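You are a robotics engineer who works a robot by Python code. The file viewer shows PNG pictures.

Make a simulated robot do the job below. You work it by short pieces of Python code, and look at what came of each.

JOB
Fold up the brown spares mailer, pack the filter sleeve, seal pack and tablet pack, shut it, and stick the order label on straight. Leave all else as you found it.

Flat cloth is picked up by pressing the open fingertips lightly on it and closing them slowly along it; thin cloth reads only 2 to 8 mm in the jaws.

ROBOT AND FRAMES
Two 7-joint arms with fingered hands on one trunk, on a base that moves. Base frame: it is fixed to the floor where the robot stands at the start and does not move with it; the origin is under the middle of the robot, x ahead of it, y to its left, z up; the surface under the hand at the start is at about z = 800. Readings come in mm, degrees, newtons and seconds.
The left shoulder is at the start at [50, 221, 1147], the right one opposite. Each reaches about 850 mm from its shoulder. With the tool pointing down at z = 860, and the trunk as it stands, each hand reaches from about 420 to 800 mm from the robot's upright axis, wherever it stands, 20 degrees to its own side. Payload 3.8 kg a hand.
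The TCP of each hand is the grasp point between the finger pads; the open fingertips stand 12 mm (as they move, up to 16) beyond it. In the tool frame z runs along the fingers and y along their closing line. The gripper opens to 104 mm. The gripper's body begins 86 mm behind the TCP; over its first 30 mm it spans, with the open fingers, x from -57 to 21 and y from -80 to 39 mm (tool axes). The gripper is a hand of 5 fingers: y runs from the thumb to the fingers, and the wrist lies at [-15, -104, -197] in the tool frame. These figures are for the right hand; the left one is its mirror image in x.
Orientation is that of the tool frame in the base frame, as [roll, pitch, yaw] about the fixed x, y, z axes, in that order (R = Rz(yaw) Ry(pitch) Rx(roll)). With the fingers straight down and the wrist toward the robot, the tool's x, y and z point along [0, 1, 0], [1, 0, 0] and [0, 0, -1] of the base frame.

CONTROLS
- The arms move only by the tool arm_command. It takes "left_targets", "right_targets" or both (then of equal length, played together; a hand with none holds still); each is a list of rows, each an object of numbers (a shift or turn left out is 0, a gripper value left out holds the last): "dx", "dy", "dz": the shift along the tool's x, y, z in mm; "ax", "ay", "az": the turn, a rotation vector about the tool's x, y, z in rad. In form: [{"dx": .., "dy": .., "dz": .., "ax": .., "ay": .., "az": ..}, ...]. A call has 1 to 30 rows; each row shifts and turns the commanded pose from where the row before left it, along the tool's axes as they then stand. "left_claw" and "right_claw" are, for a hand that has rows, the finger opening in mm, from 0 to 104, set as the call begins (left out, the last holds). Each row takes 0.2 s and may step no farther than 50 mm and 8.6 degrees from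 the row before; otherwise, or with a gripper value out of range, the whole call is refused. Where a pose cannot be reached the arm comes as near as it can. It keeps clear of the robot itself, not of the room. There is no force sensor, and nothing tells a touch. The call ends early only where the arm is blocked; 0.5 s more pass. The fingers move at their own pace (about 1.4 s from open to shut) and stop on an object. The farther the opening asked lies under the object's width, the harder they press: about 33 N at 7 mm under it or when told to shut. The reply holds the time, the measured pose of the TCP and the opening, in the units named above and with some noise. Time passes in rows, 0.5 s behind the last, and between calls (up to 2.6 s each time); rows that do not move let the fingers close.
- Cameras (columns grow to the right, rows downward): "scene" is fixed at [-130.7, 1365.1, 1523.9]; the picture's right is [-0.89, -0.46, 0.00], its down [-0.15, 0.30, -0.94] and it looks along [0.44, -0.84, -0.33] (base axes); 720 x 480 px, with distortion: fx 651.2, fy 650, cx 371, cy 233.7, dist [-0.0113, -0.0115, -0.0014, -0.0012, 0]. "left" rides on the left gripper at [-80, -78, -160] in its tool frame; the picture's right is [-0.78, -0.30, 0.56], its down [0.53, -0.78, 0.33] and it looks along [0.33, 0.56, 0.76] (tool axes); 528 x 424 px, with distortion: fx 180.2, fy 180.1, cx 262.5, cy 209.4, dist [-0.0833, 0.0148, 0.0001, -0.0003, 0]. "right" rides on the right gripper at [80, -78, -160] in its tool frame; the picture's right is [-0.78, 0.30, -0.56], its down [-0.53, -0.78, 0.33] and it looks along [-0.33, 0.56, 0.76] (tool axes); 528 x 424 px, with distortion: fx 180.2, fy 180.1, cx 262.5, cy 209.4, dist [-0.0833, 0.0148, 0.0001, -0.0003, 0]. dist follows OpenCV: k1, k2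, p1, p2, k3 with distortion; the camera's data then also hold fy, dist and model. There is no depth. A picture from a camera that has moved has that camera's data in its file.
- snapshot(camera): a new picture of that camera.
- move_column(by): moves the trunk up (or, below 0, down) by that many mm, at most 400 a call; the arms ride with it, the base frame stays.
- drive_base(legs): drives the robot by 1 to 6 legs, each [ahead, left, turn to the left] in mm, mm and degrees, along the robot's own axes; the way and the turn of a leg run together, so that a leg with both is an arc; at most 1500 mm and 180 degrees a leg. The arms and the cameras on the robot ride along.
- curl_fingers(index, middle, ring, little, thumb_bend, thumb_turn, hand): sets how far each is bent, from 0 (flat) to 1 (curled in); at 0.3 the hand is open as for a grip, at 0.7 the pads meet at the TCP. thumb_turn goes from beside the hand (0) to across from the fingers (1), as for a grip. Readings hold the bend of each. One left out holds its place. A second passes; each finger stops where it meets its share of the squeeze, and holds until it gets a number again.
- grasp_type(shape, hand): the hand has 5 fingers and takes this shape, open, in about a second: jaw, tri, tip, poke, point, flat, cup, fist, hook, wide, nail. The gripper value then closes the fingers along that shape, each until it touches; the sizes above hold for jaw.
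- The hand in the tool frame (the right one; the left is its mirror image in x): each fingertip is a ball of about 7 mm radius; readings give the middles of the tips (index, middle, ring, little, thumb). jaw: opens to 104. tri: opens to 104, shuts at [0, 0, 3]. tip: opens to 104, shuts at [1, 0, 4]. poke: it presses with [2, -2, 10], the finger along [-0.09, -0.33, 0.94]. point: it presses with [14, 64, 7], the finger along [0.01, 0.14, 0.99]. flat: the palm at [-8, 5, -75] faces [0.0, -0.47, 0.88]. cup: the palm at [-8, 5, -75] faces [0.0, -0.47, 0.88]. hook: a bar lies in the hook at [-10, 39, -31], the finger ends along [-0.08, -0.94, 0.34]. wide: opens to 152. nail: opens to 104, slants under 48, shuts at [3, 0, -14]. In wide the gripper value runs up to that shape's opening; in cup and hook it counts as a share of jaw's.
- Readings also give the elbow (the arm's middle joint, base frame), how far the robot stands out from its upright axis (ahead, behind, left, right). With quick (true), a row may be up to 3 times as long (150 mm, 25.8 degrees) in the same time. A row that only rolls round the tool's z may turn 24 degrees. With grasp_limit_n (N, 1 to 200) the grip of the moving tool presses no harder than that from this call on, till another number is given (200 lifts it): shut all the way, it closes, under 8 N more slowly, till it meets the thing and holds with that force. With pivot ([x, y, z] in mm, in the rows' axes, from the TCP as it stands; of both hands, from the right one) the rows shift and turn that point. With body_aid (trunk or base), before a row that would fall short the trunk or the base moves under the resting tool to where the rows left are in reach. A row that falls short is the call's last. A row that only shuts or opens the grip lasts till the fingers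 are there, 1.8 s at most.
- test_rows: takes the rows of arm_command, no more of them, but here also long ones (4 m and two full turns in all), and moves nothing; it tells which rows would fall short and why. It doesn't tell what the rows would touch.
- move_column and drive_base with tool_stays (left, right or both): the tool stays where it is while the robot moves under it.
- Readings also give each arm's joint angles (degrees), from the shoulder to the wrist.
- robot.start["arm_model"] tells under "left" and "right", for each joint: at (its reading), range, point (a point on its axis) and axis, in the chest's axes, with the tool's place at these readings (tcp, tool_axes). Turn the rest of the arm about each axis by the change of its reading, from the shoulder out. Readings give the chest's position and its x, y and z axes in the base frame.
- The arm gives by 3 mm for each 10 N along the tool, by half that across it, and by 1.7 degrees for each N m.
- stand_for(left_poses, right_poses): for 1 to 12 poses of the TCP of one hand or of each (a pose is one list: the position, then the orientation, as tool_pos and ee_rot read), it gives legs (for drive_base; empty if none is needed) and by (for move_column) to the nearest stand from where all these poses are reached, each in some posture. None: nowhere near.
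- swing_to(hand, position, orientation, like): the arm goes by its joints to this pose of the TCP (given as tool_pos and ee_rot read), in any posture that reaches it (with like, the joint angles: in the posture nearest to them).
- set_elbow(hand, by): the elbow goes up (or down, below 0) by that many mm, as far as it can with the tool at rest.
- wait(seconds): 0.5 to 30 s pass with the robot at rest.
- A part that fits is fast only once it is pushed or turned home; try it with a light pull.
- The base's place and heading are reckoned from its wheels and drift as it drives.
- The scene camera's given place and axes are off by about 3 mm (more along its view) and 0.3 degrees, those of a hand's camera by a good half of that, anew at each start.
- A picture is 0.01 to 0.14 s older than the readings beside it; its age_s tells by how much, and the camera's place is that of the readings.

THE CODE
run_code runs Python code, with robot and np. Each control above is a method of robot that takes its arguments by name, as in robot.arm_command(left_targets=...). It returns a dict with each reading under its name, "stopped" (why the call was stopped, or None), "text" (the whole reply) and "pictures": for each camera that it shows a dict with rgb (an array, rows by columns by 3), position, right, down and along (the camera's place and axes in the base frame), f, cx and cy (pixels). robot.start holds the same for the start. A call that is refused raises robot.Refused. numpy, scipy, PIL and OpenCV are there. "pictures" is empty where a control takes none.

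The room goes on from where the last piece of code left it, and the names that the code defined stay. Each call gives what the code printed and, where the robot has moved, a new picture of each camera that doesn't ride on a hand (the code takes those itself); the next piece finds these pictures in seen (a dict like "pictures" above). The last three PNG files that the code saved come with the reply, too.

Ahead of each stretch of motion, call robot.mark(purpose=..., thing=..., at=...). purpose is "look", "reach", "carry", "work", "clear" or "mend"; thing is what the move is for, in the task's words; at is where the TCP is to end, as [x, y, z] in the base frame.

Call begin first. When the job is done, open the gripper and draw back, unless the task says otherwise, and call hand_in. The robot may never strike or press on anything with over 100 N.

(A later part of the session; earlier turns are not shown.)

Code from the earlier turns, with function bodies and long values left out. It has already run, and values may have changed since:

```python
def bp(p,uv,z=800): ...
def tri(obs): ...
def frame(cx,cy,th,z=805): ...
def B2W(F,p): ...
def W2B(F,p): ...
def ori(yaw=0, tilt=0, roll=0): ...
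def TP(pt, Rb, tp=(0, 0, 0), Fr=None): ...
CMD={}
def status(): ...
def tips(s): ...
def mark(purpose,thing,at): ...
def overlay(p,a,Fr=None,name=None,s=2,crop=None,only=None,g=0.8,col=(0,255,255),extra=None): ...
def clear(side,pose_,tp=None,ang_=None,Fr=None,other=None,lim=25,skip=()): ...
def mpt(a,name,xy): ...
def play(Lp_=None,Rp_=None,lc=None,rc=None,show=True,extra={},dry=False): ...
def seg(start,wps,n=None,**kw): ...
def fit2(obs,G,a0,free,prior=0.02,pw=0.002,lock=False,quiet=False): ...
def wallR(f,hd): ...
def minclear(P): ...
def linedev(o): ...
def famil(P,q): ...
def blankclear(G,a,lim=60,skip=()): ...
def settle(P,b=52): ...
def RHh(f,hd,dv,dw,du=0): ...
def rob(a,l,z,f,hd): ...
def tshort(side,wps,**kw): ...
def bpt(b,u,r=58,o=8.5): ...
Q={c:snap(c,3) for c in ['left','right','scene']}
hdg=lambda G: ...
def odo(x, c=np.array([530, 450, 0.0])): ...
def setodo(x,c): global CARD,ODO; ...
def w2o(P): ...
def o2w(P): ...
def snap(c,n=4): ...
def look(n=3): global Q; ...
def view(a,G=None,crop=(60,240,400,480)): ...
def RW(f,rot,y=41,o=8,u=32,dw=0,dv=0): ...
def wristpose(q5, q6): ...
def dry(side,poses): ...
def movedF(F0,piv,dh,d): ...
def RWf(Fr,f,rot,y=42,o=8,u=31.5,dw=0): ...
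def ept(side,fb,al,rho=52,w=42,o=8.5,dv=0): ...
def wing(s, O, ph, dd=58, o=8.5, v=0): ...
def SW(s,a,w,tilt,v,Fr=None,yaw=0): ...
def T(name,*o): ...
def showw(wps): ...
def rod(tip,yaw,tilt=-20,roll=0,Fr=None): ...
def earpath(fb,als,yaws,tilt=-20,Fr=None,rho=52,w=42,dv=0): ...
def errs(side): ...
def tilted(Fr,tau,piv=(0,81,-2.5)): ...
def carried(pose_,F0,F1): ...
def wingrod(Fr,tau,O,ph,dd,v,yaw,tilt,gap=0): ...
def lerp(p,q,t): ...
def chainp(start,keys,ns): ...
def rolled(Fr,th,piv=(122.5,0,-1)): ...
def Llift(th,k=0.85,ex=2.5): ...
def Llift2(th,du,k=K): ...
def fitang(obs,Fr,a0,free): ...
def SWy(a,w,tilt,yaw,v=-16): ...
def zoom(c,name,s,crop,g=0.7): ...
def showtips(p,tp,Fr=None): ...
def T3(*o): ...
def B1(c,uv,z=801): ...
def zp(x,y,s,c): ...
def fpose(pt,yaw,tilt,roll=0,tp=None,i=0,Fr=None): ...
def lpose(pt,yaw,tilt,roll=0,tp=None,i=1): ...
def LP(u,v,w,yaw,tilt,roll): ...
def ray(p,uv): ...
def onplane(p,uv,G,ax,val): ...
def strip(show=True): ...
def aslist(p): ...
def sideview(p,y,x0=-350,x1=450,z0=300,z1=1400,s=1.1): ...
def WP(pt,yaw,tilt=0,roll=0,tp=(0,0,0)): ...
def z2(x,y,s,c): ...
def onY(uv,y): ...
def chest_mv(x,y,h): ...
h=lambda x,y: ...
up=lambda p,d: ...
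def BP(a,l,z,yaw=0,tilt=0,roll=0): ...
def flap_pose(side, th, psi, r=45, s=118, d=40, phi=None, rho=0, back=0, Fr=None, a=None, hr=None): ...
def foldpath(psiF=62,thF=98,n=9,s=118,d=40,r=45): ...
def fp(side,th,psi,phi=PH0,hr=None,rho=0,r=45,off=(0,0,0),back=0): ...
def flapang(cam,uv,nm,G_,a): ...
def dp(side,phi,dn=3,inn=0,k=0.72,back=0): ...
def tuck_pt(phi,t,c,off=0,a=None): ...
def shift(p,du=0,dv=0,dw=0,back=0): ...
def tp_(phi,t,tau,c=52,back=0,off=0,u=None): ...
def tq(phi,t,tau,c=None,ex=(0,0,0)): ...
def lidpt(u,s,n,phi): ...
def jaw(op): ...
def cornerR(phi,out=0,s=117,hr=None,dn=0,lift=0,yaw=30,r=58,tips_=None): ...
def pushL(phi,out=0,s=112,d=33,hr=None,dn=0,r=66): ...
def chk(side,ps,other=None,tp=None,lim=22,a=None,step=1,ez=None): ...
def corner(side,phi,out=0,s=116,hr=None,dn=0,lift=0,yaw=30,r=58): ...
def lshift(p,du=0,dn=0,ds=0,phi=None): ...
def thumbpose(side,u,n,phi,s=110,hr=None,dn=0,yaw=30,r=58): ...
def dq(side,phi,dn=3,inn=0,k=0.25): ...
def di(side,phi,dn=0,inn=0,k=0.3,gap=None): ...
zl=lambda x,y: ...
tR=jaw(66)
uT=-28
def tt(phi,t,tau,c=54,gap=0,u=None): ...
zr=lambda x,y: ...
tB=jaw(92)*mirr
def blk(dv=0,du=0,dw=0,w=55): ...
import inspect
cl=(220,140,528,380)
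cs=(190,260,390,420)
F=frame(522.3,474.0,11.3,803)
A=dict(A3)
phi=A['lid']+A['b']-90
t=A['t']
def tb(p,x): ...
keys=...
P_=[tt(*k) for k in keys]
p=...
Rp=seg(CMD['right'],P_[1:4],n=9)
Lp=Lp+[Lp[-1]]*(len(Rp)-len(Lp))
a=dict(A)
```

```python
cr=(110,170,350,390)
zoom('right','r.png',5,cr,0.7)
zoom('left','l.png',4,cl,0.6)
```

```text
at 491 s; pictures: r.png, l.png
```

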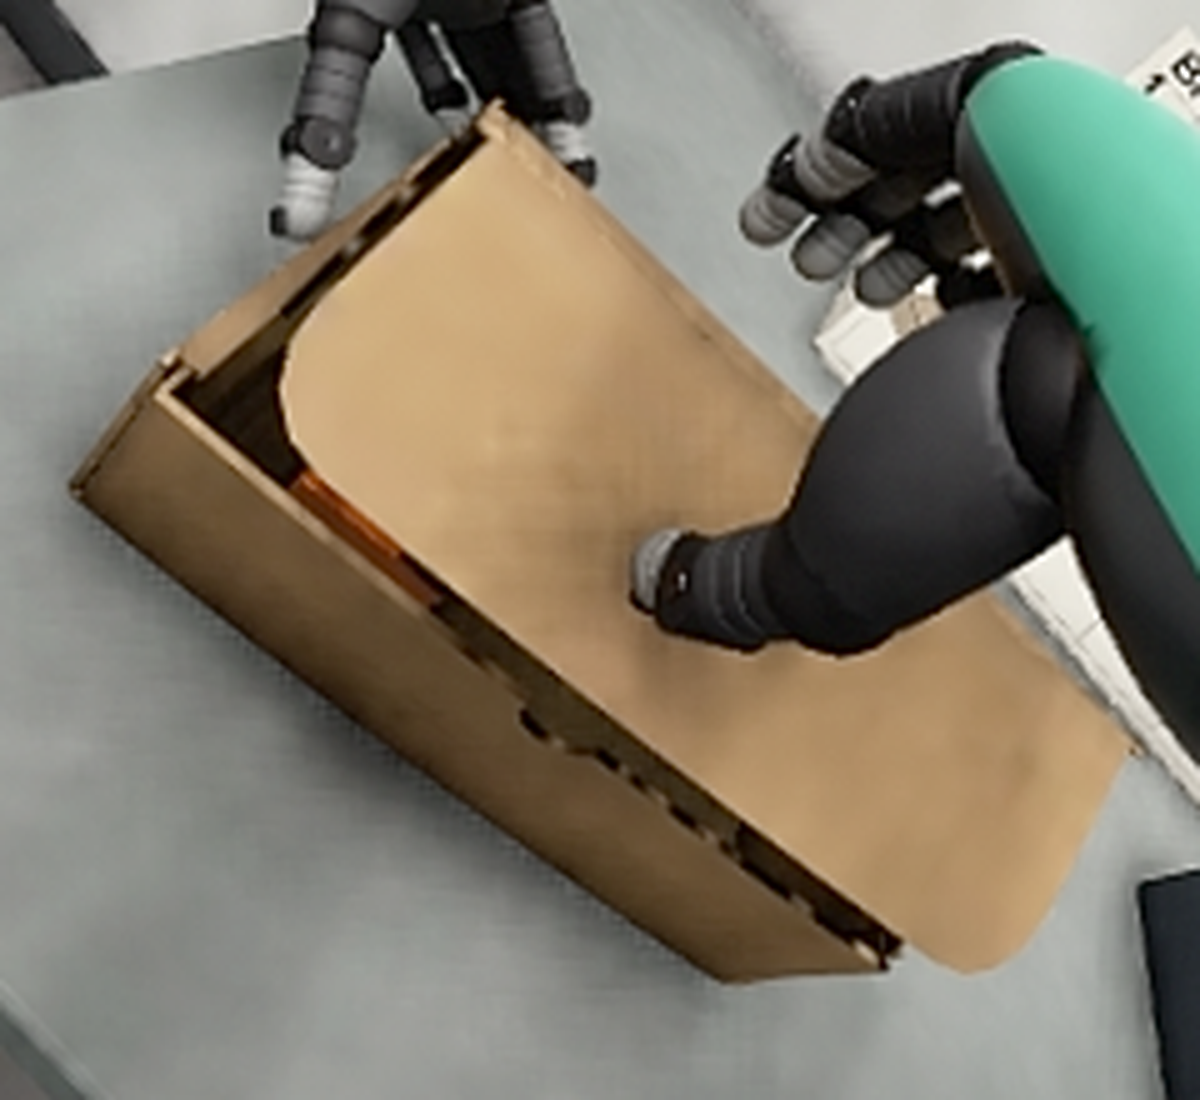

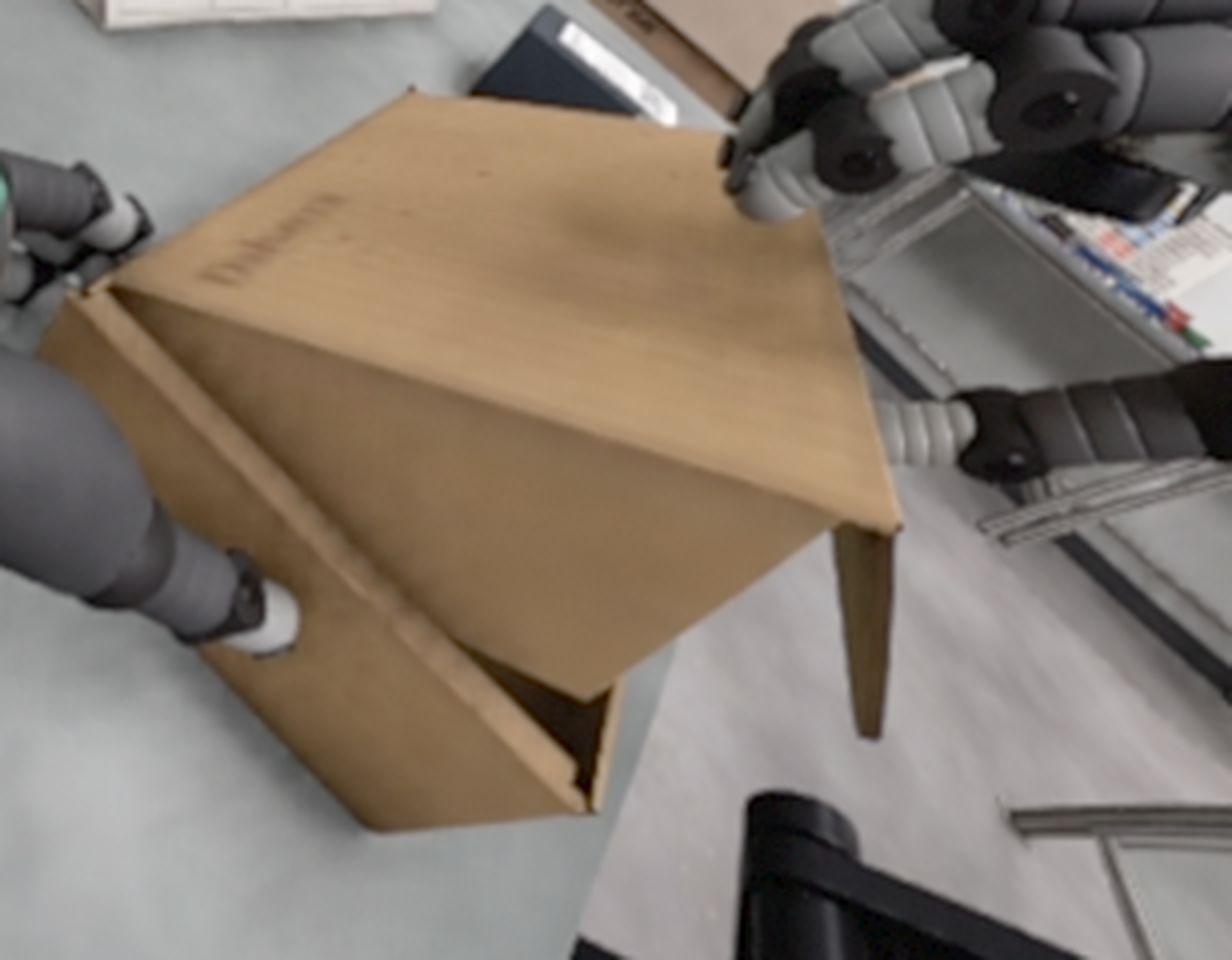

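```python
L_,R_,S_=Q['left'],Q['right'],Q['scene']
ob=[(L_,z2(592,810,4,cl),'f',(-120,73.5)),(L_,z2(370,832,4,cl),'base',(-123,-80,-1.5)),(L_,z2(898,528,4,cl),'lid',(-111,152)),
(L_,z2(590,702,4,cl),'dL',(126,63)),(L_,z2(412,89,4,cl),'b',(120,73.5)),(L_,z2(112,285,4,cl),'lid',(-111,0)),(L_,z2(876,740,4,cl),'t',(-92,68)),
(R_,z2(162,393,5,cr),'f',(-120,73.5)),(R_,z2(885,967,5,cr),'f',(120,73.5)),(R_,z2(72,492,5,cr),'base',(-123,-80,-1.5)),(R_,z2(725,983,5,cr),'base',(123,-80,-1.5)),(R_,z2(482,122,5,cr),'lid',(-111,152)),
(R_,z2(1138,752,5,cr),'lid',(111,152)),(R_,z2(945,970,5,cr),'t',(90,68)),(R_,z2(298,455,5,cr),'t',(-90,68))]
a=dict(A); a.update(b=88,lid=58,t=75)
F1,A1=fit2(ob,F,a,['lid','t','dL','b','f'],lock=True)
F2,A2=fit2(ob,F,a,['lid','t','dL','b','f'])
print(hdg(F1),hdg(F2))
overlay(L_,A2,F2,'l.png',s=4,crop=cl)
overlay(R_,A2,F2,'r.png',s=5,crop=cr)
for G,a_ in ((F1,A1),(F2,A2)):
    th=W2B(G,B2W(F,tips('right')[4])); c0=mpt(a_,'t',(0,0)); d=mpt(a_,'t',(0,1))-c0; n=np.array([0,d[2],-d[1]])
    print('hinge',mpt(a_,'lid',(0,0)),'thumb',th,'c',(th-c0)@d,'off',(th-c0)@n,'tip',mpt(a_,'t',(0,68)),'front',mpt(a_,'f',(50,73.5)),'Lidx',W2B(G,B2W(F,tips('left')[0])))
```

```text
O [528.6 474.8 803. ] rot [-0.1 -0.1  0.2] {'lid': 54.7, 't': 69.3, 'dL': 86.9, 'b': 91.7, 'f': 84.9} res [ 2.2  0.3  0.1 -0.1 -2.4 -0.3  2.3  0.2  1.8  0.6  1.7 -0.8 -0.3 -1.4 -0.3 -1.8  1.3 -0.8 -0.5 -0.3 -1.  -0.5 -0.4 -0.7 -0.8 -1.4  0.7  0.8 -0.8  0.6]
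O [528.6 474.6 802.4] rot [ 0.  -0.9  0.3] {'lid': 54.9, 't': 69.4, 'dL': 86.8, 'b': 90.9, 'f': 85.8} res [ 0.6  0.2 -0.8 -0.2 -1.9 -0.2  2.4  0.2  1.9  0.3  1.9 -1.1 -0.3 -1.5 -0.7 -1.   0.5 -0.8 -0.8  0.4 -1.6 -0.5 -0.4 -0.6 -0.6 -1.4  0.9  0.8 -0.7  0.8]
11.526840048301832 11.593826389677124
hinge [ 0.  76.3 73.5] thumb [-26.7 -87.1 139.2] c 40.58266766674246 off 6.567015285365945 tip [   0.  -105.6  117.8] front [ 50.  -85.1  73.2] Lidx [-74.9  84.2  53.6]
hinge [ 0.  77.4 73.5] thumb [-26.8 -85.2 141. ] c 40.56313488062838 off 6.48042890000003 tip [   0.  -103.9  119.9] front [ 50.  -83.9  73.3] Lidx [-75.   85.   53.1]
at 491 s; pictures: l.png, r.png
```

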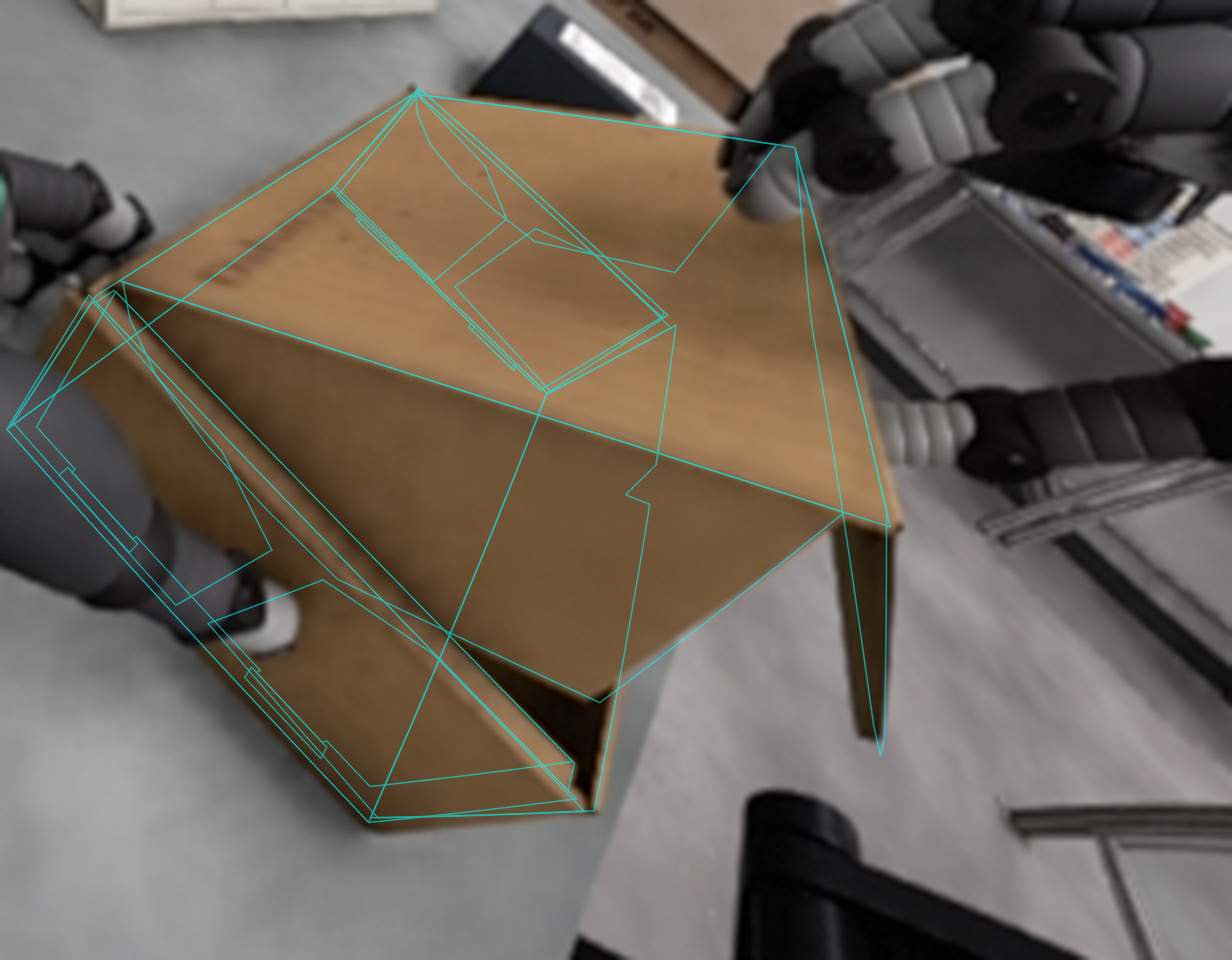

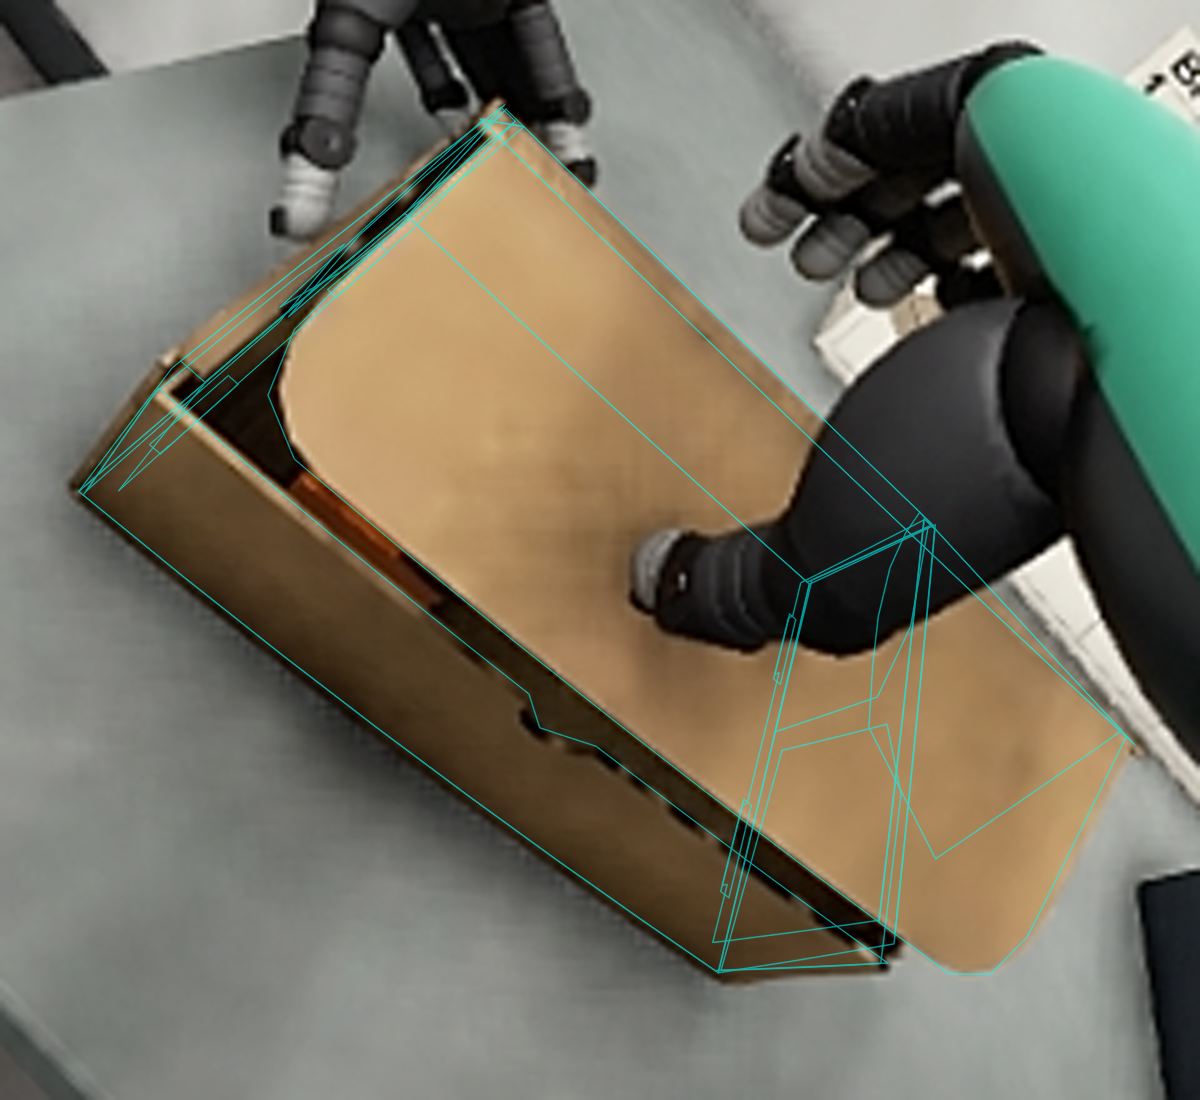

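```python
F=frame(528.6,474.7,11.55,803); A=dict(A1); A.update(b=91.2,f=85.5)
H0=np.array([0,77.0,73.5])
print('cmd thumb',tb(CMD['right'],tR[4]), tips('right')[4])
p=tt(56.2,69.3,23.5,40.5,-1.5); print(tb(p,tR[4]))
keys=[(56,80,26,41,-1.5),(56,92,31,41,-1.5),(56,102,35,42,-1.5),(56.5,109,37.5,42,-1.5)]
P_=[tt(*k) for k in keys]
for k,p in zip(keys,P_):
    a=dict(A); a['lid']=k[0]-1.2; a['t']=k[1]
    print(k,[tb(p,x) for x in tR[[0,3,4]]], 'tip',np.round(tuck_pt(k[0],k[1],68,0),1), clear('right',p,tR,a,F))
Rp=seg(CMD['right'],P_,n=10)
d_=dry('right',Rp); print(d_)
if 'every row' in str(d_):
    mark('work','tuck of the mailer lid',P_[-1][0])
    r=play(None,Rp,show=False)
    look(3); status()
    a=dict(A); a.update(lid=55.3,t=109)
    overlay(Q['left'],a,F,'l.png',s=4,crop=cl)
    overlay(Q['right'],a,F,'r.png',s=5,crop=cr)
    zoom('scene','s.png',5,cs)
```

```text
cmd thumb [-28.9 -84.4 141.3] [-27.  -87.4 138.9]
[-28.  -86.4 140.2]
(56, 80, 26, 41, -1.5) [array([-53.7, -13. , 166.6]), array([ -6.1,  -9. , 187.7]), array([-28. , -82.6, 133.9])] tip [  0.  -96.3 109.6] lid:index 19,middle 23 | t:thumb -2
(56, 92, 31, 41, -1.5) [array([-53.7, -10.3, 166.1]), array([ -6.1,  -8.1, 187.5]), array([-28. , -76.7, 127.4])] tip [  0.  -85.1 100.8] lid:index 20,middle 24 | t:thumb -2
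(56, 102, 35, 42, -1.5) [array([-53.7,  -7.7, 165.4]), array([ -6.1,  -7. , 186.8]), array([-28. , -71.3, 122.2])] tip [  0.  -74.5  95.4] lid:index 21,middle 25 | t:thumb -1
(56.5, 109, 37.5, 42, -1.5) [array([-53.7,  -5.4, 164.5]), array([ -6.1,  -5.7, 185.9]), array([-28. , -67.1, 118.5])] tip [  0.  -66.8  91.5] lid:index 22 | t:thumb -2
every row is in reach
left box [-110.9   41.8   52.6] err [-1.3  1.  -0.3] aerr [-0.2 -0.   0.3] w 93.9 elbow [191.1, 826.1, 991.3] q [ 55.  38. -54.  70. 123. -61. -10.]
right box [-36.8 -37.6 145.5] err [ 1.1 -0.1  0.6] aerr [-0.  -0.1  0.4] w 65.2 elbow [406.8, 115.2, 1022.1] q [ 70.  33. -89. 135. -11. -95.  76.]
at 493 s; pictures: scene, l.png, r.png, s.png
```

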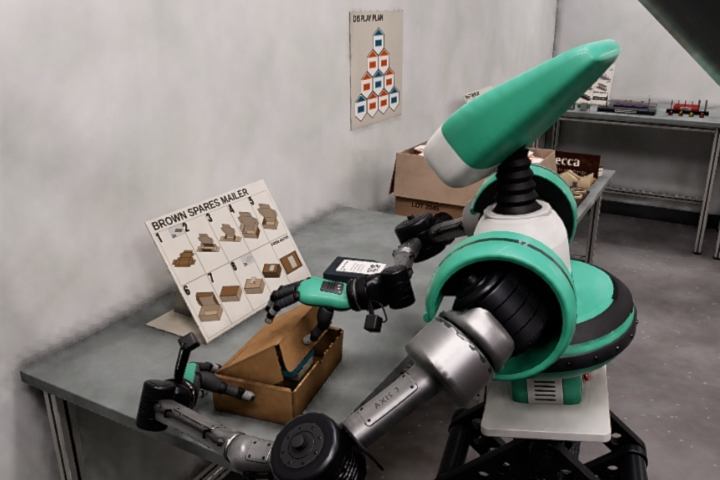

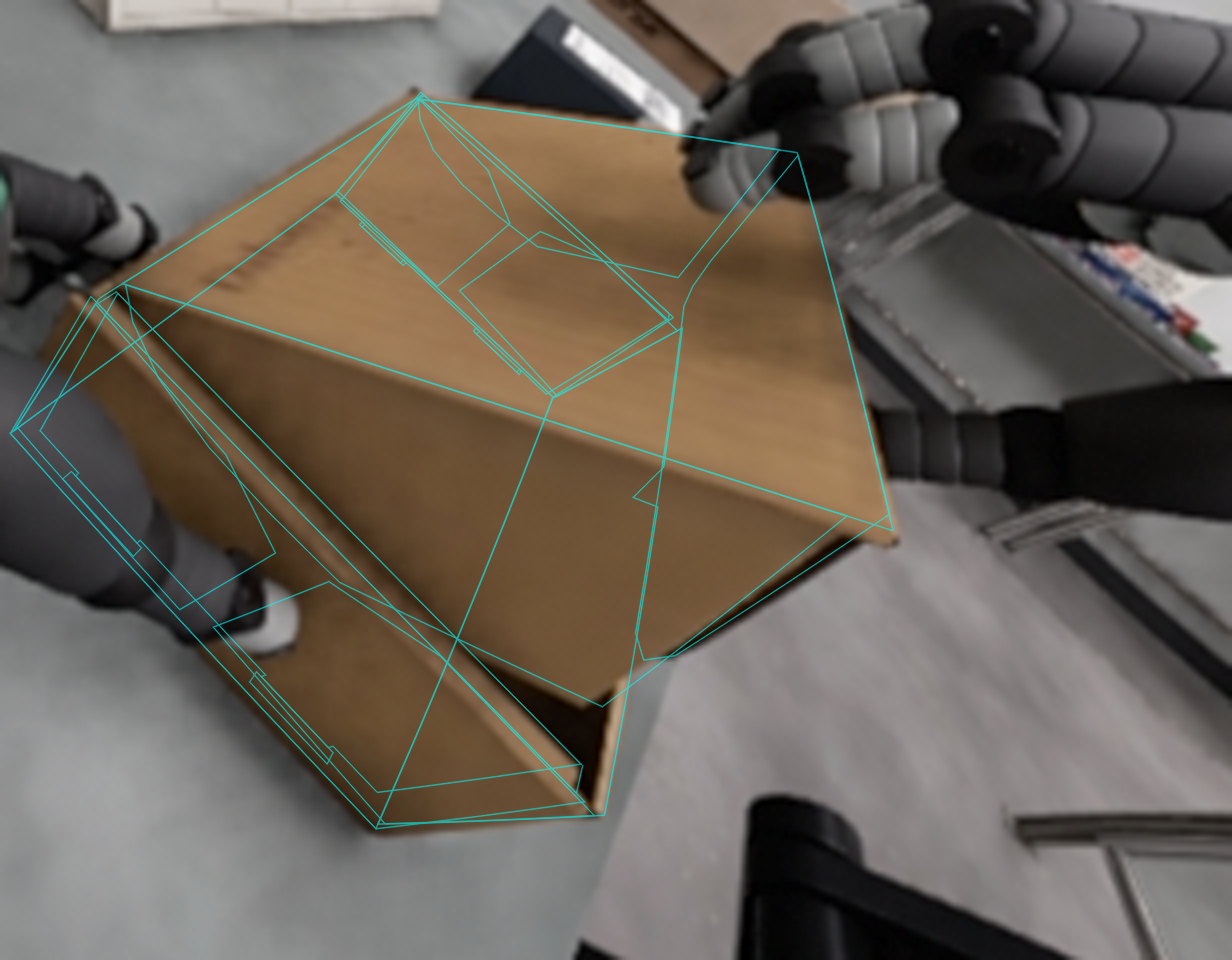

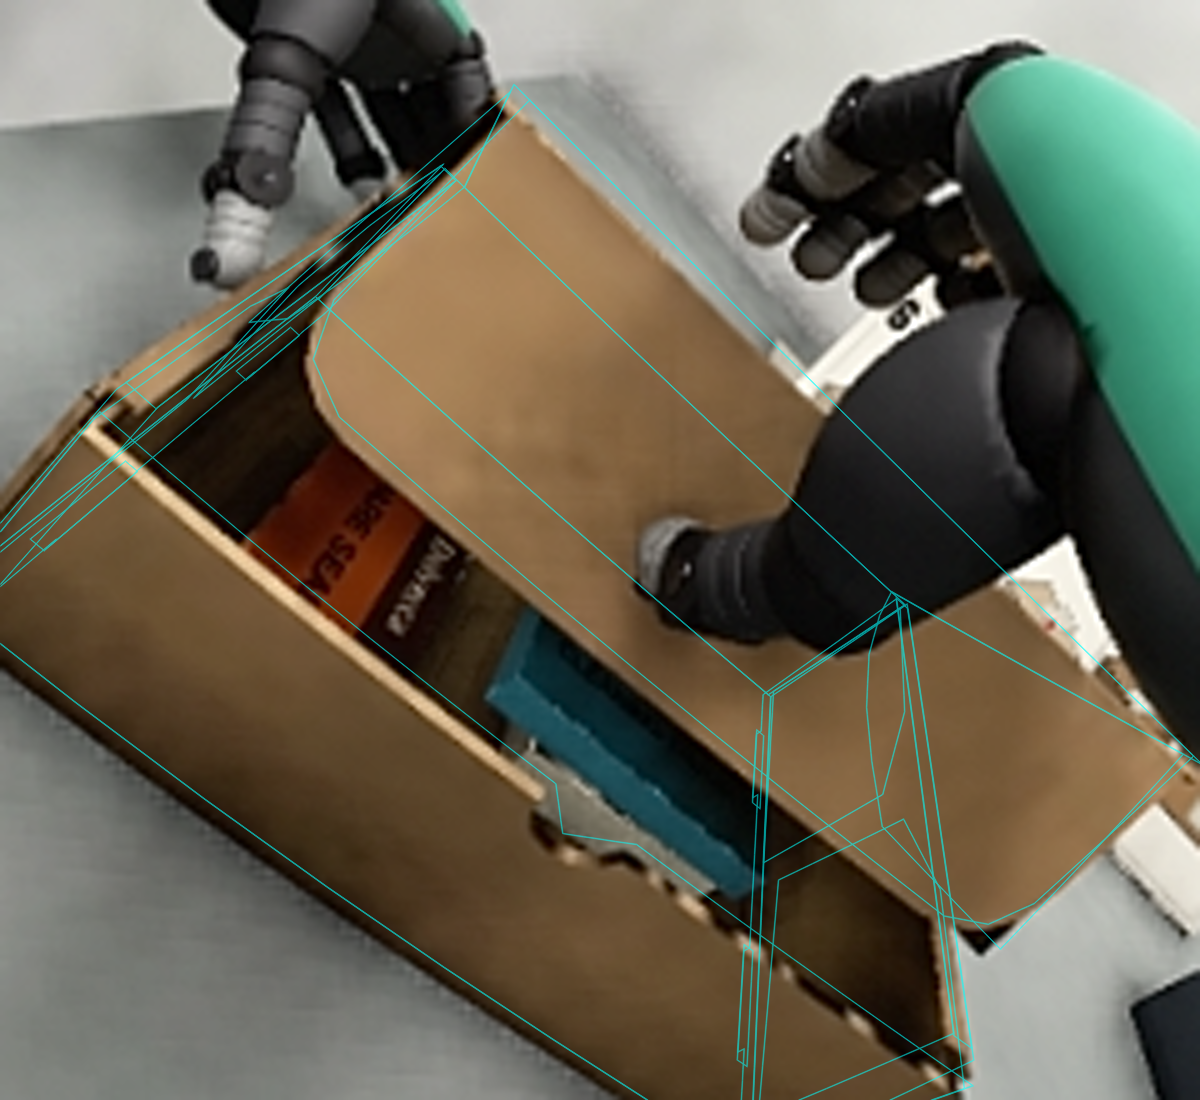

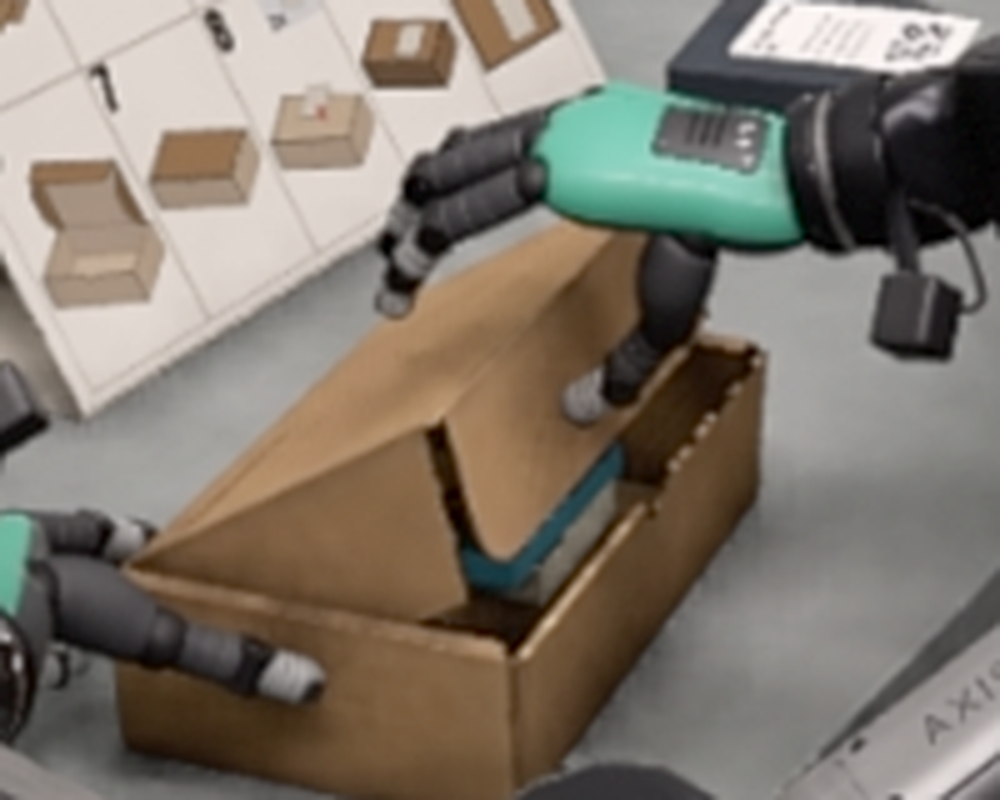

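```python
L_,R_,S_=Q['left'],Q['right'],Q['scene']
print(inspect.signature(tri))
try:
    X=tri([(R_,z2(520,682,5,cr)),(S_,z2(513,565,5,cs))]); print(X)
except Exception as e:
    print(e)
    X=tri(R_,z2(520,682,5,cr),S_,z2(513,565,5,cs)); print(X)
X=X[0] if isinstance(X,tuple) else X
print(W2B(F,X))
for z in (50,55,60,65):
    print(z,W2B(F,bp(R_,z2(520,682,5,cr),803+z)[0]),W2B(F,bp(R_,z2(755,878,5,cr),803+z)[0]))
ob=[(L_,z2(594,812,4,cl),'f',(-120,73.5)),(L_,z2(372,835,4,cl),'base',(-123,-80,-1.5)),(L_,z2(897,543,4,cl),'lid',(-111,152)),
(L_,z2(586,708,4,cl),'dL',(126,63)),(L_,z2(413,90,4,cl),'b',(120,73.5)),(L_,z2(114,287,4,cl),'lid',(-111,0)),
(R_,z2(85,425,5,cr),'f',(-120,73.5)),(R_,z2(965,1085,5,cr),'f',(120,73.5)),(R_,z2(503,95,5,cr),'lid',(-111,152)),
(R_,z2(1192,770,5,cr),'lid',(111,152)),(R_,z2(932,918,5,cr),'t',(90,68)),(R_,z2(330,425,5,cr),'t',(-90,68))]
a=dict(A); a.update(lid=56,t=105)
F1,A1=fit2(ob,F,a,['lid','t','dL','b','f'],lock=True)
for G,a_ in ((F1,A1),):
    th=W2B(G,B2W(F,tips('right')[4])); c0=mpt(a_,'t',(0,0)); d=mpt(a_,'t',(0,1))-c0; n=np.array([0,d[2],-d[1]])
    print('hinge',mpt(a_,'lid',(0,0)),'thumb',th,'c',(th-c0)@d,'off',(th-c0)@n,'tip',mpt(a_,'t',(0,68)),'front',mpt(a_,'f',(50,73.5)),'Lidx',W2B(G,B2W(F,tips('left')[0])))
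print(hdg(F1))
zoom('right','r.png',2,None)
```

```text
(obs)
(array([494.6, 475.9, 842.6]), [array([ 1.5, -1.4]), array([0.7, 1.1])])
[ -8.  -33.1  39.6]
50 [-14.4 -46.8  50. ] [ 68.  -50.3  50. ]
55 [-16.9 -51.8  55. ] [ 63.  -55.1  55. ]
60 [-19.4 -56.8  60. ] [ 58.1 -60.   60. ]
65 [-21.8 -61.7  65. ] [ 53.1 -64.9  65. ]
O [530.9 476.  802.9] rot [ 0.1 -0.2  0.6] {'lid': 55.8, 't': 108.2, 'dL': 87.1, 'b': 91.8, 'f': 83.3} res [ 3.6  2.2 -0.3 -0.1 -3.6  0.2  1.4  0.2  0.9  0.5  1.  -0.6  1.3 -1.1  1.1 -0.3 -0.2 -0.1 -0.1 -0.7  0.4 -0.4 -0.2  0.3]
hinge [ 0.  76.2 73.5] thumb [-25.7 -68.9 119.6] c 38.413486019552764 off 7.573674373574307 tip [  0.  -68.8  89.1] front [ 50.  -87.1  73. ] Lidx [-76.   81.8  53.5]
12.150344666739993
at 493 s; pictures: r.png
```

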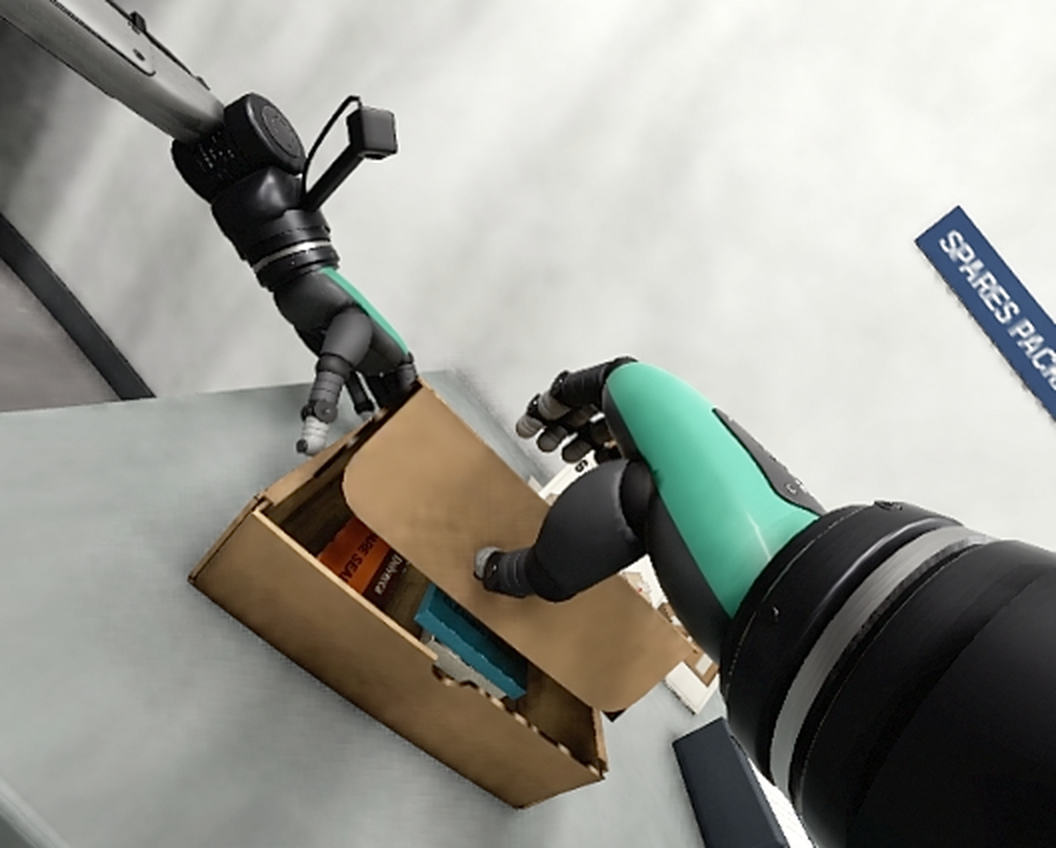

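```python
F=frame(530.6,475.8,12.05,803); A=dict(A1); A.update(b=91.5,f=85)
H0=np.array([0,76.5,73.5])
print('cmd thumb',tb(CMD['right'],tR[4]), tips('right')[4])
p=tt(57.5,108,37.5,39,-1.5); print(tb(p,tR[4]))
def lidc(X,phi):
    o=lidpt(0,0,0,phi); ds=lidpt(0,1,0,phi)-o; dn=lidpt(0,0,1,phi)-o
    return np.round([X[0],(X-o)@ds,(X-o)@dn],1)
print(lidpt(0,0,0,90),lidpt(0,100,0,90),lidpt(0,100,10,90))
for k in [(57.5,108,37.5),(61,107,36),(65,105,33),(68,101,30),(70,99,28),(70,99,25),(70,99,22)]:
    p=tt(*k,39,-1.5)
    print(k,'thumb',tb(p,tR[4]),'tip',np.round(tuck_pt(k[0],k[1],68,0),1),[lidc(tb(p,x),k[0]) for x in tR[:3]])
print(np.round(F['R'].T@p[1],2))
```

```text
cmd thumb [-27.9 -69.  118.5] [-25.6 -68.9 119.4]
[-28.  -68.2 119.1]
[ 0.  76.5 73.5] [  0.  -23.5  73.5] [  0.  -23.5  83.5]
(57.5, 108, 37.5) thumb [-28.  -68.2 119.1] tip [  0.  -68.6  89.3] [array([-53.7, 119.2,  32.7]), array([-36.5, 117.8,  36.6]), array([-20.7, 120. ,  41.7])]
(61, 107, 36) thumb [-28.  -71.3 110.5] tip [  0.  -70.5  80.7] [array([-53.7, 113.8,  29.9]), array([-36.5, 112. ,  33.7]), array([-20.7, 113.7,  39.1])]
(65, 105, 33) thumb [-28.  -74.8 100.5] tip [  0.  -73.   70.7] [array([-53.7, 107. ,  25.2]), array([-36.5, 104.8,  28.8]), array([-20.7, 105.8,  34.2])]
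(68, 101, 30) thumb [-28.  -78.7  93.5] tip [  0.  -77.3  63.7] [array([-53.7, 103.1,  20.3]), array([-36.5, 100.6,  23.7]), array([-20.7, 101.1,  29.2])]
(70, 99, 28) thumb [-28.  -80.6  88.5] tip [  0.  -79.2  58.7] [array([-53.7, 100.5,  16.8]), array([-36.5,  97.7,  20. ]), array([-20.7,  97.7,  25.5])]
(70, 99, 25) thumb [-28.  -80.6  88.5] tip [  0.  -79.2  58.7] [array([-53.7,  97.6,  14.1]), array([-36.5,  94.6,  17.1]), array([-20.7,  94.4,  22.6])]
(70, 99, 22) thumb [-28.  -80.6  88.5] tip [  0.  -79.2  58.7] [array([-53.7,  94.9,  11.1]), array([-36.5,  91.8,  13.9]), array([-20.7,  91.3,  19.5])]
[[-1.  -0.2  0. ]
 [-0.2  0.9  0.4]
 [-0.1  0.4 -0.9]]
at 493 s; pictures: none, as the robot has not moved
```

```python
keys=[(61,107,35),(65,105,30),(68,102,25),(70,100,20)]
P_=[tt(*k,39,-1.5) for k in keys]
for k,p in zip(keys,P_):
    a=dict(A); a['lid']=k[0]-1.5; a['t']=k[1]
    print(k,'thumb',tb(p,tR[4]),'tip',np.round(tuck_pt(k[0],k[1],68,0),1),[lidc(tb(p,x),k[0]) for x in tR[:2]],clear('right',p,tR,a,F))
Rp=seg(CMD['right'],P_,n=9)
i0=lidc(tb(P_[-1],tR[0]),70); print(i0)
def lp(phi,tau,s=i0[1],u=i0[0],n=8.5,yaw=14):
    return TP(lidpt(u,s,n,phi),ori(yaw,tau,0),tR[0],F)
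print(np.round(F['R'].T@lp(70,20)[1],2),np.round(F['R'].T@P_[-1][1],2))
P2=[lp(75,14),lp(80,8),lp(85,3),lp(91.5,0)]
for p,ph in zip(P2,(75,80,85,91.5)):
    a=dict(A); a['lid']=ph-1.5; a['t']=92
    print([tb(p,x) for x in tR[[0,1,2,4]]],clear('right',p,tR,a,F))
print(dry('right',Rp+seg(Rp[-1],P2,n=10)))
```

```text
(61, 107, 35) thumb [-28.  -71.3 110.5] tip [  0.  -70.5  80.7] [array([-53.7, 112.5,  29.3]), array([-36.5, 110.8,  33.2])] lid:index 21 | t:thumb -1
(65, 105, 30) thumb [-28.  -74.8 100.5] tip [  0.  -73.   70.7] [array([-53.7, 103.6,  23. ]), array([-36.5, 101.2,  26.4])] f:thumb 21 | lid:index 15,middle 18,ring 24 | t:thumb -2
(68, 102, 25) thumb [-28.  -78.   93.2] tip [  0.  -76.2  63.4] [array([-53.7,  97.5,  15.9]), array([-36.5,  94.6,  19. ])] f:thumb 13 | lid:index 8,middle 11,ring 17 | t:thumb -2
(70, 100, 20) thumb [-28.  -79.9  88.3] tip [  0.  -78.1  58.5] [array([-53.7,  92.5,   9. ]), array([-36.5,  89.3,  11.8])] f:thumb 7 | lid:index 1,middle 4,ring 9 | t:thumb -2
[-53.7  92.5   9. ]
[[-1.  -0.2 -0.1]
 [-0.2  0.9  0.3]
 [ 0.   0.3 -0.9]] [[-1.  -0.2  0. ]
 [-0.2  0.9  0.3]
 [-0.1  0.3 -0.9]]
[array([-53.7, -10.6, 105.7]), array([-36.5,  -6.5, 105.7]), array([-20.5,  -3.3, 109.4]), array([-28.6, -85.5,  87.1])] f:thumb 5 | lid:index 1,middle 2,ring 6 | t:thumb 1
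[array([-53.7, -13.1,  97.9]), array([-36.5,  -8.9,  98. ]), array([-20.6,  -5.3, 101.7]), array([-28.2, -89.4,  87.7])] f:thumb 7 | lid:index 1,middle 1,ring 6 | t:thumb 6
[array([-53.7, -14.9,  90. ]), array([-36.5, -10.7,  90.1]), array([-20.7,  -6.8,  93.8]), array([-28. , -91.8,  86.8])] f:thumb 7 | lid:index 1,middle 1,ring 5 | t:thumb 8
[array([-53.7, -16.2,  79.6]), array([-36.5, -12. ,  79.6]), array([-20.7,  -7.9,  83.4]), array([-28. , -93.1,  80.6])] f:thumb 3 | lid:middle 0,index 1,ring 4 | t:thumb 12
every row is in reach
at 493 s; pictures: scene
```

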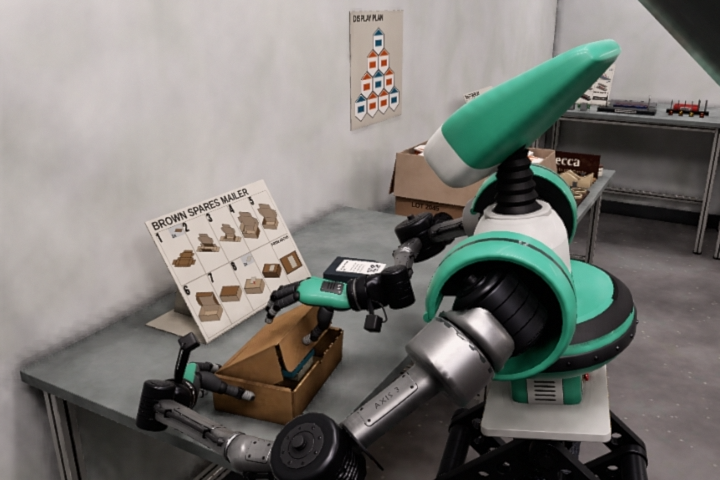

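```python
mark('work','mailer lid, tuck into the front wall',P_[-1][0])
r=play(None,Rp,show=False)
look(3); status()
a=dict(A); a.update(lid=68.5,t=100)
overlay(Q['left'],a,F,'l.png',s=4,crop=cl)
zoom('right','r.png',2,None)
zoom('scene','s.png',5,cs)
```

```text
left box [-109.1   39.9   53.5] err [-0.5  0.4  0.6] aerr [-0.2 -0.   0.1] w 92.5 elbow [190.9, 822.6, 990.9] q [ 55.  38. -54.  71. 123. -61. -10.]
right box [-36.5 -43.2 102.8] err [ 1.3  0.6 -1.8] aerr [0.2 0.4 0.4] w 66.4 elbow [402.9, 108.0, 1018.3] q [ 68.  34. -82. 132.   9. -91.  74.]
at 495 s; pictures: scene, l.png, r.png, s.png
```

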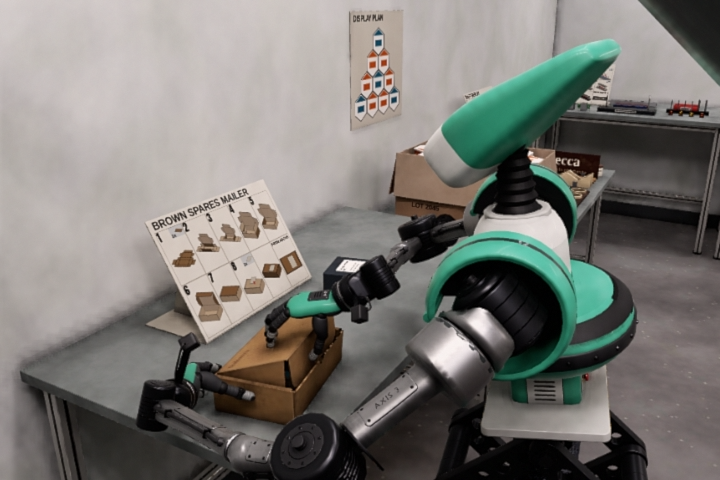

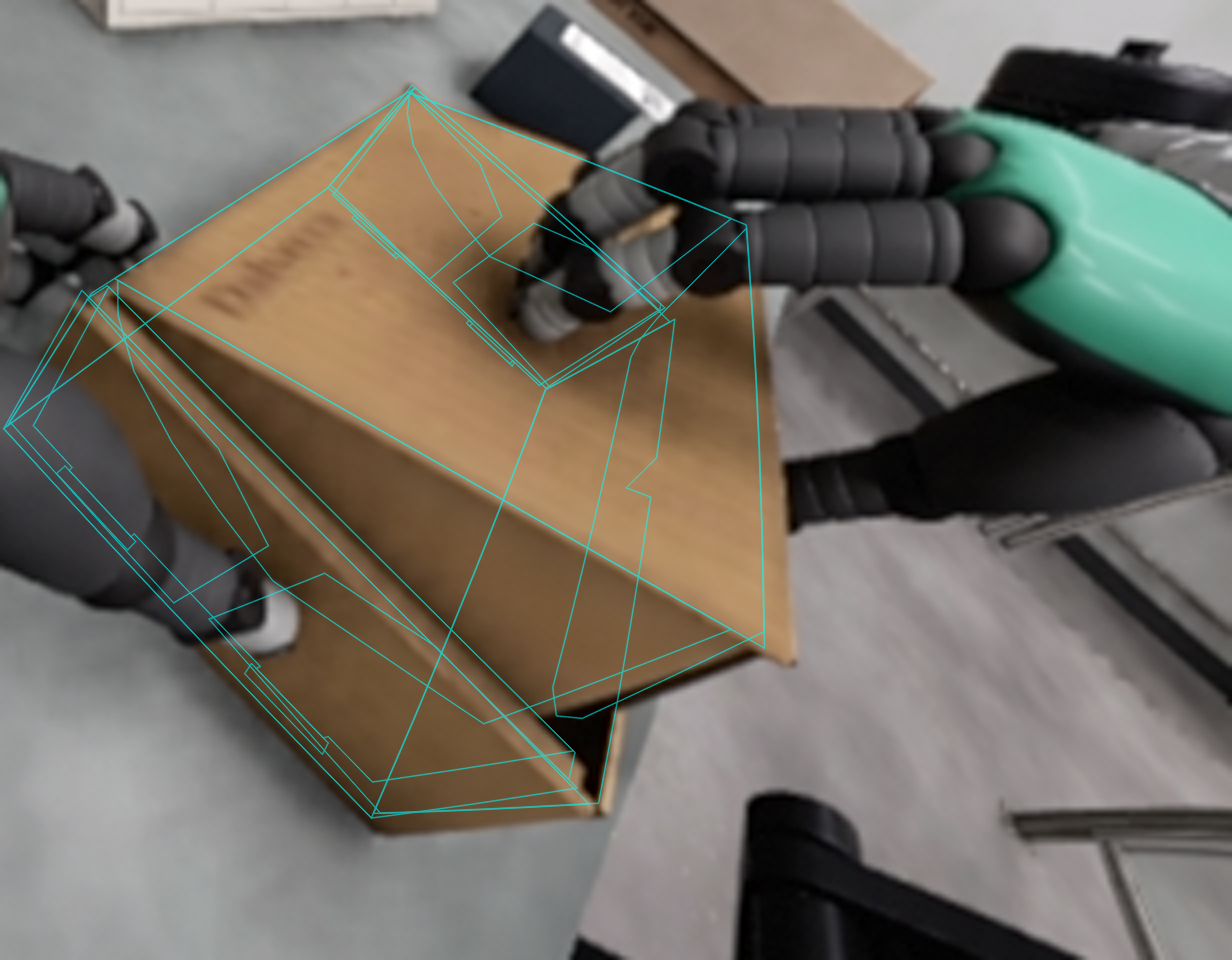

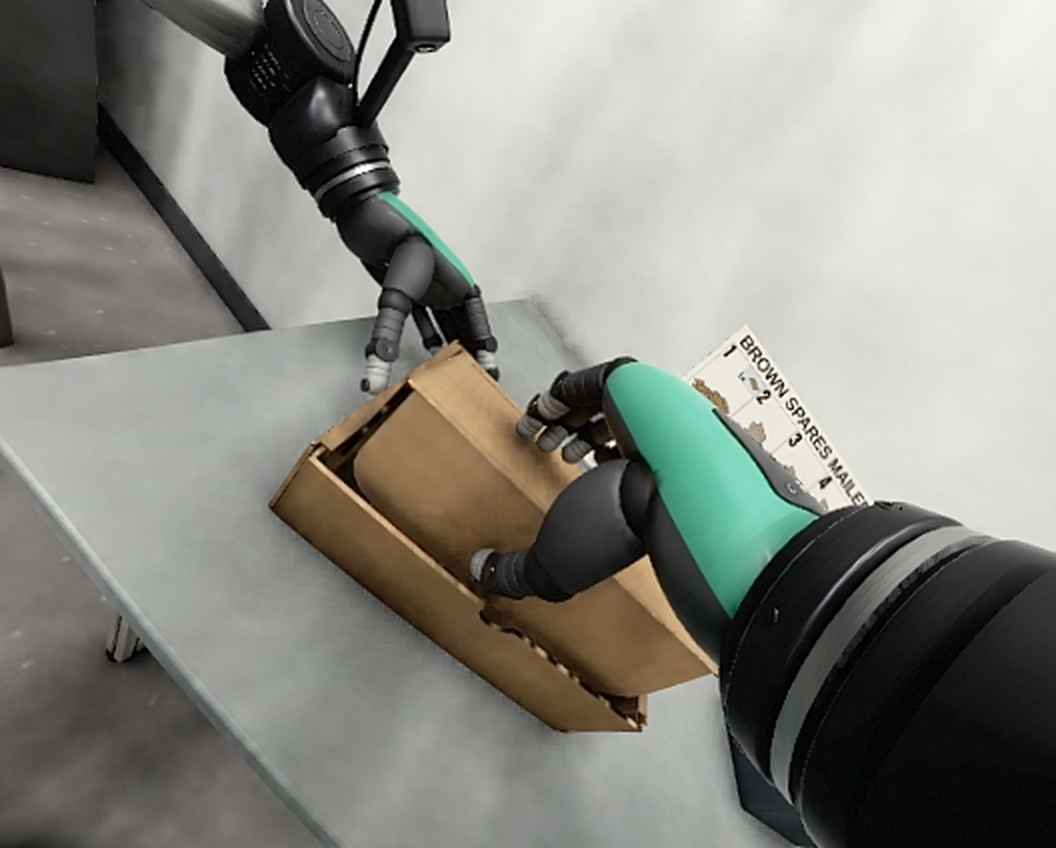

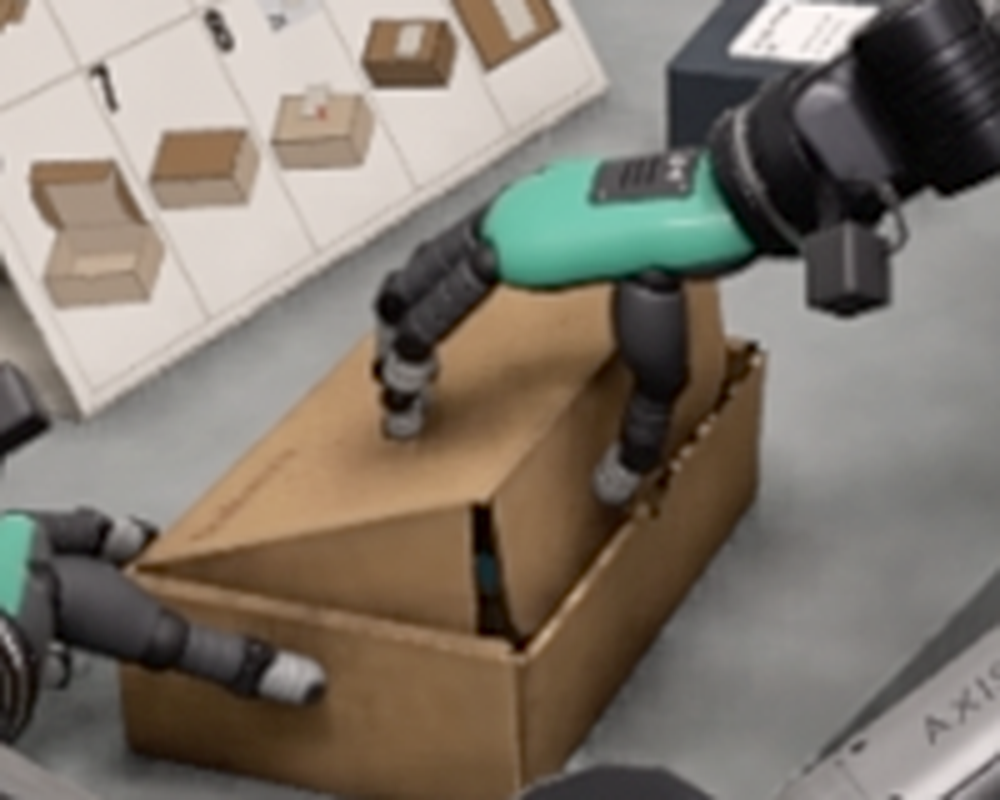

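```python
P2=[lp(74,13),lp(79,6,s=93.5),lp(85,0,s=94),lp(91.5,-4,s=94.5)]
Rp=seg(CMD['right'],P2,n=11)
d_=dry('right',Rp); print(d_)
if 'every row' in str(d_):
    mark('work','mailer lid, press home',P2[-1][0])
    r=play(None,Rp,show=False)
    look(3); status(); print(tips('right'))
    a=dict(A); a.update(lid=88.5,t=90)
    zoom('left','l.png',4,cl)
    zoom('right','r.png',2,None)
    zoom('scene','s.png',5,cs)
```

```text
every row is in reach
left box [-109.8   39.7   53.2] err [-1.2  0.1  0.3] aerr [-0.3 -0.1 -0.2] w 93.6 elbow [192.1, 823.6, 989.6] q [ 55.  38. -54.  71. 123. -62. -10.]
right box [-37.3 -53.3  87.6] err [0.6 1.9 1.3] aerr [1.  0.1 0.2] w 64.9 elbow [412.4, 125.1, 1024.8] q [ 70.  31. -72. 122.  38. -92.  68.]
[[-52.8 -16.9  81.4]
 [-35.9 -11.8  81.3]
 [-19.9  -7.5  86.2]
 [ -7.4  -1.3  97.6]
 [-27.4 -92.8  87.1]]
at 498 s; pictures: scene, l.png, r.png, s.png
```

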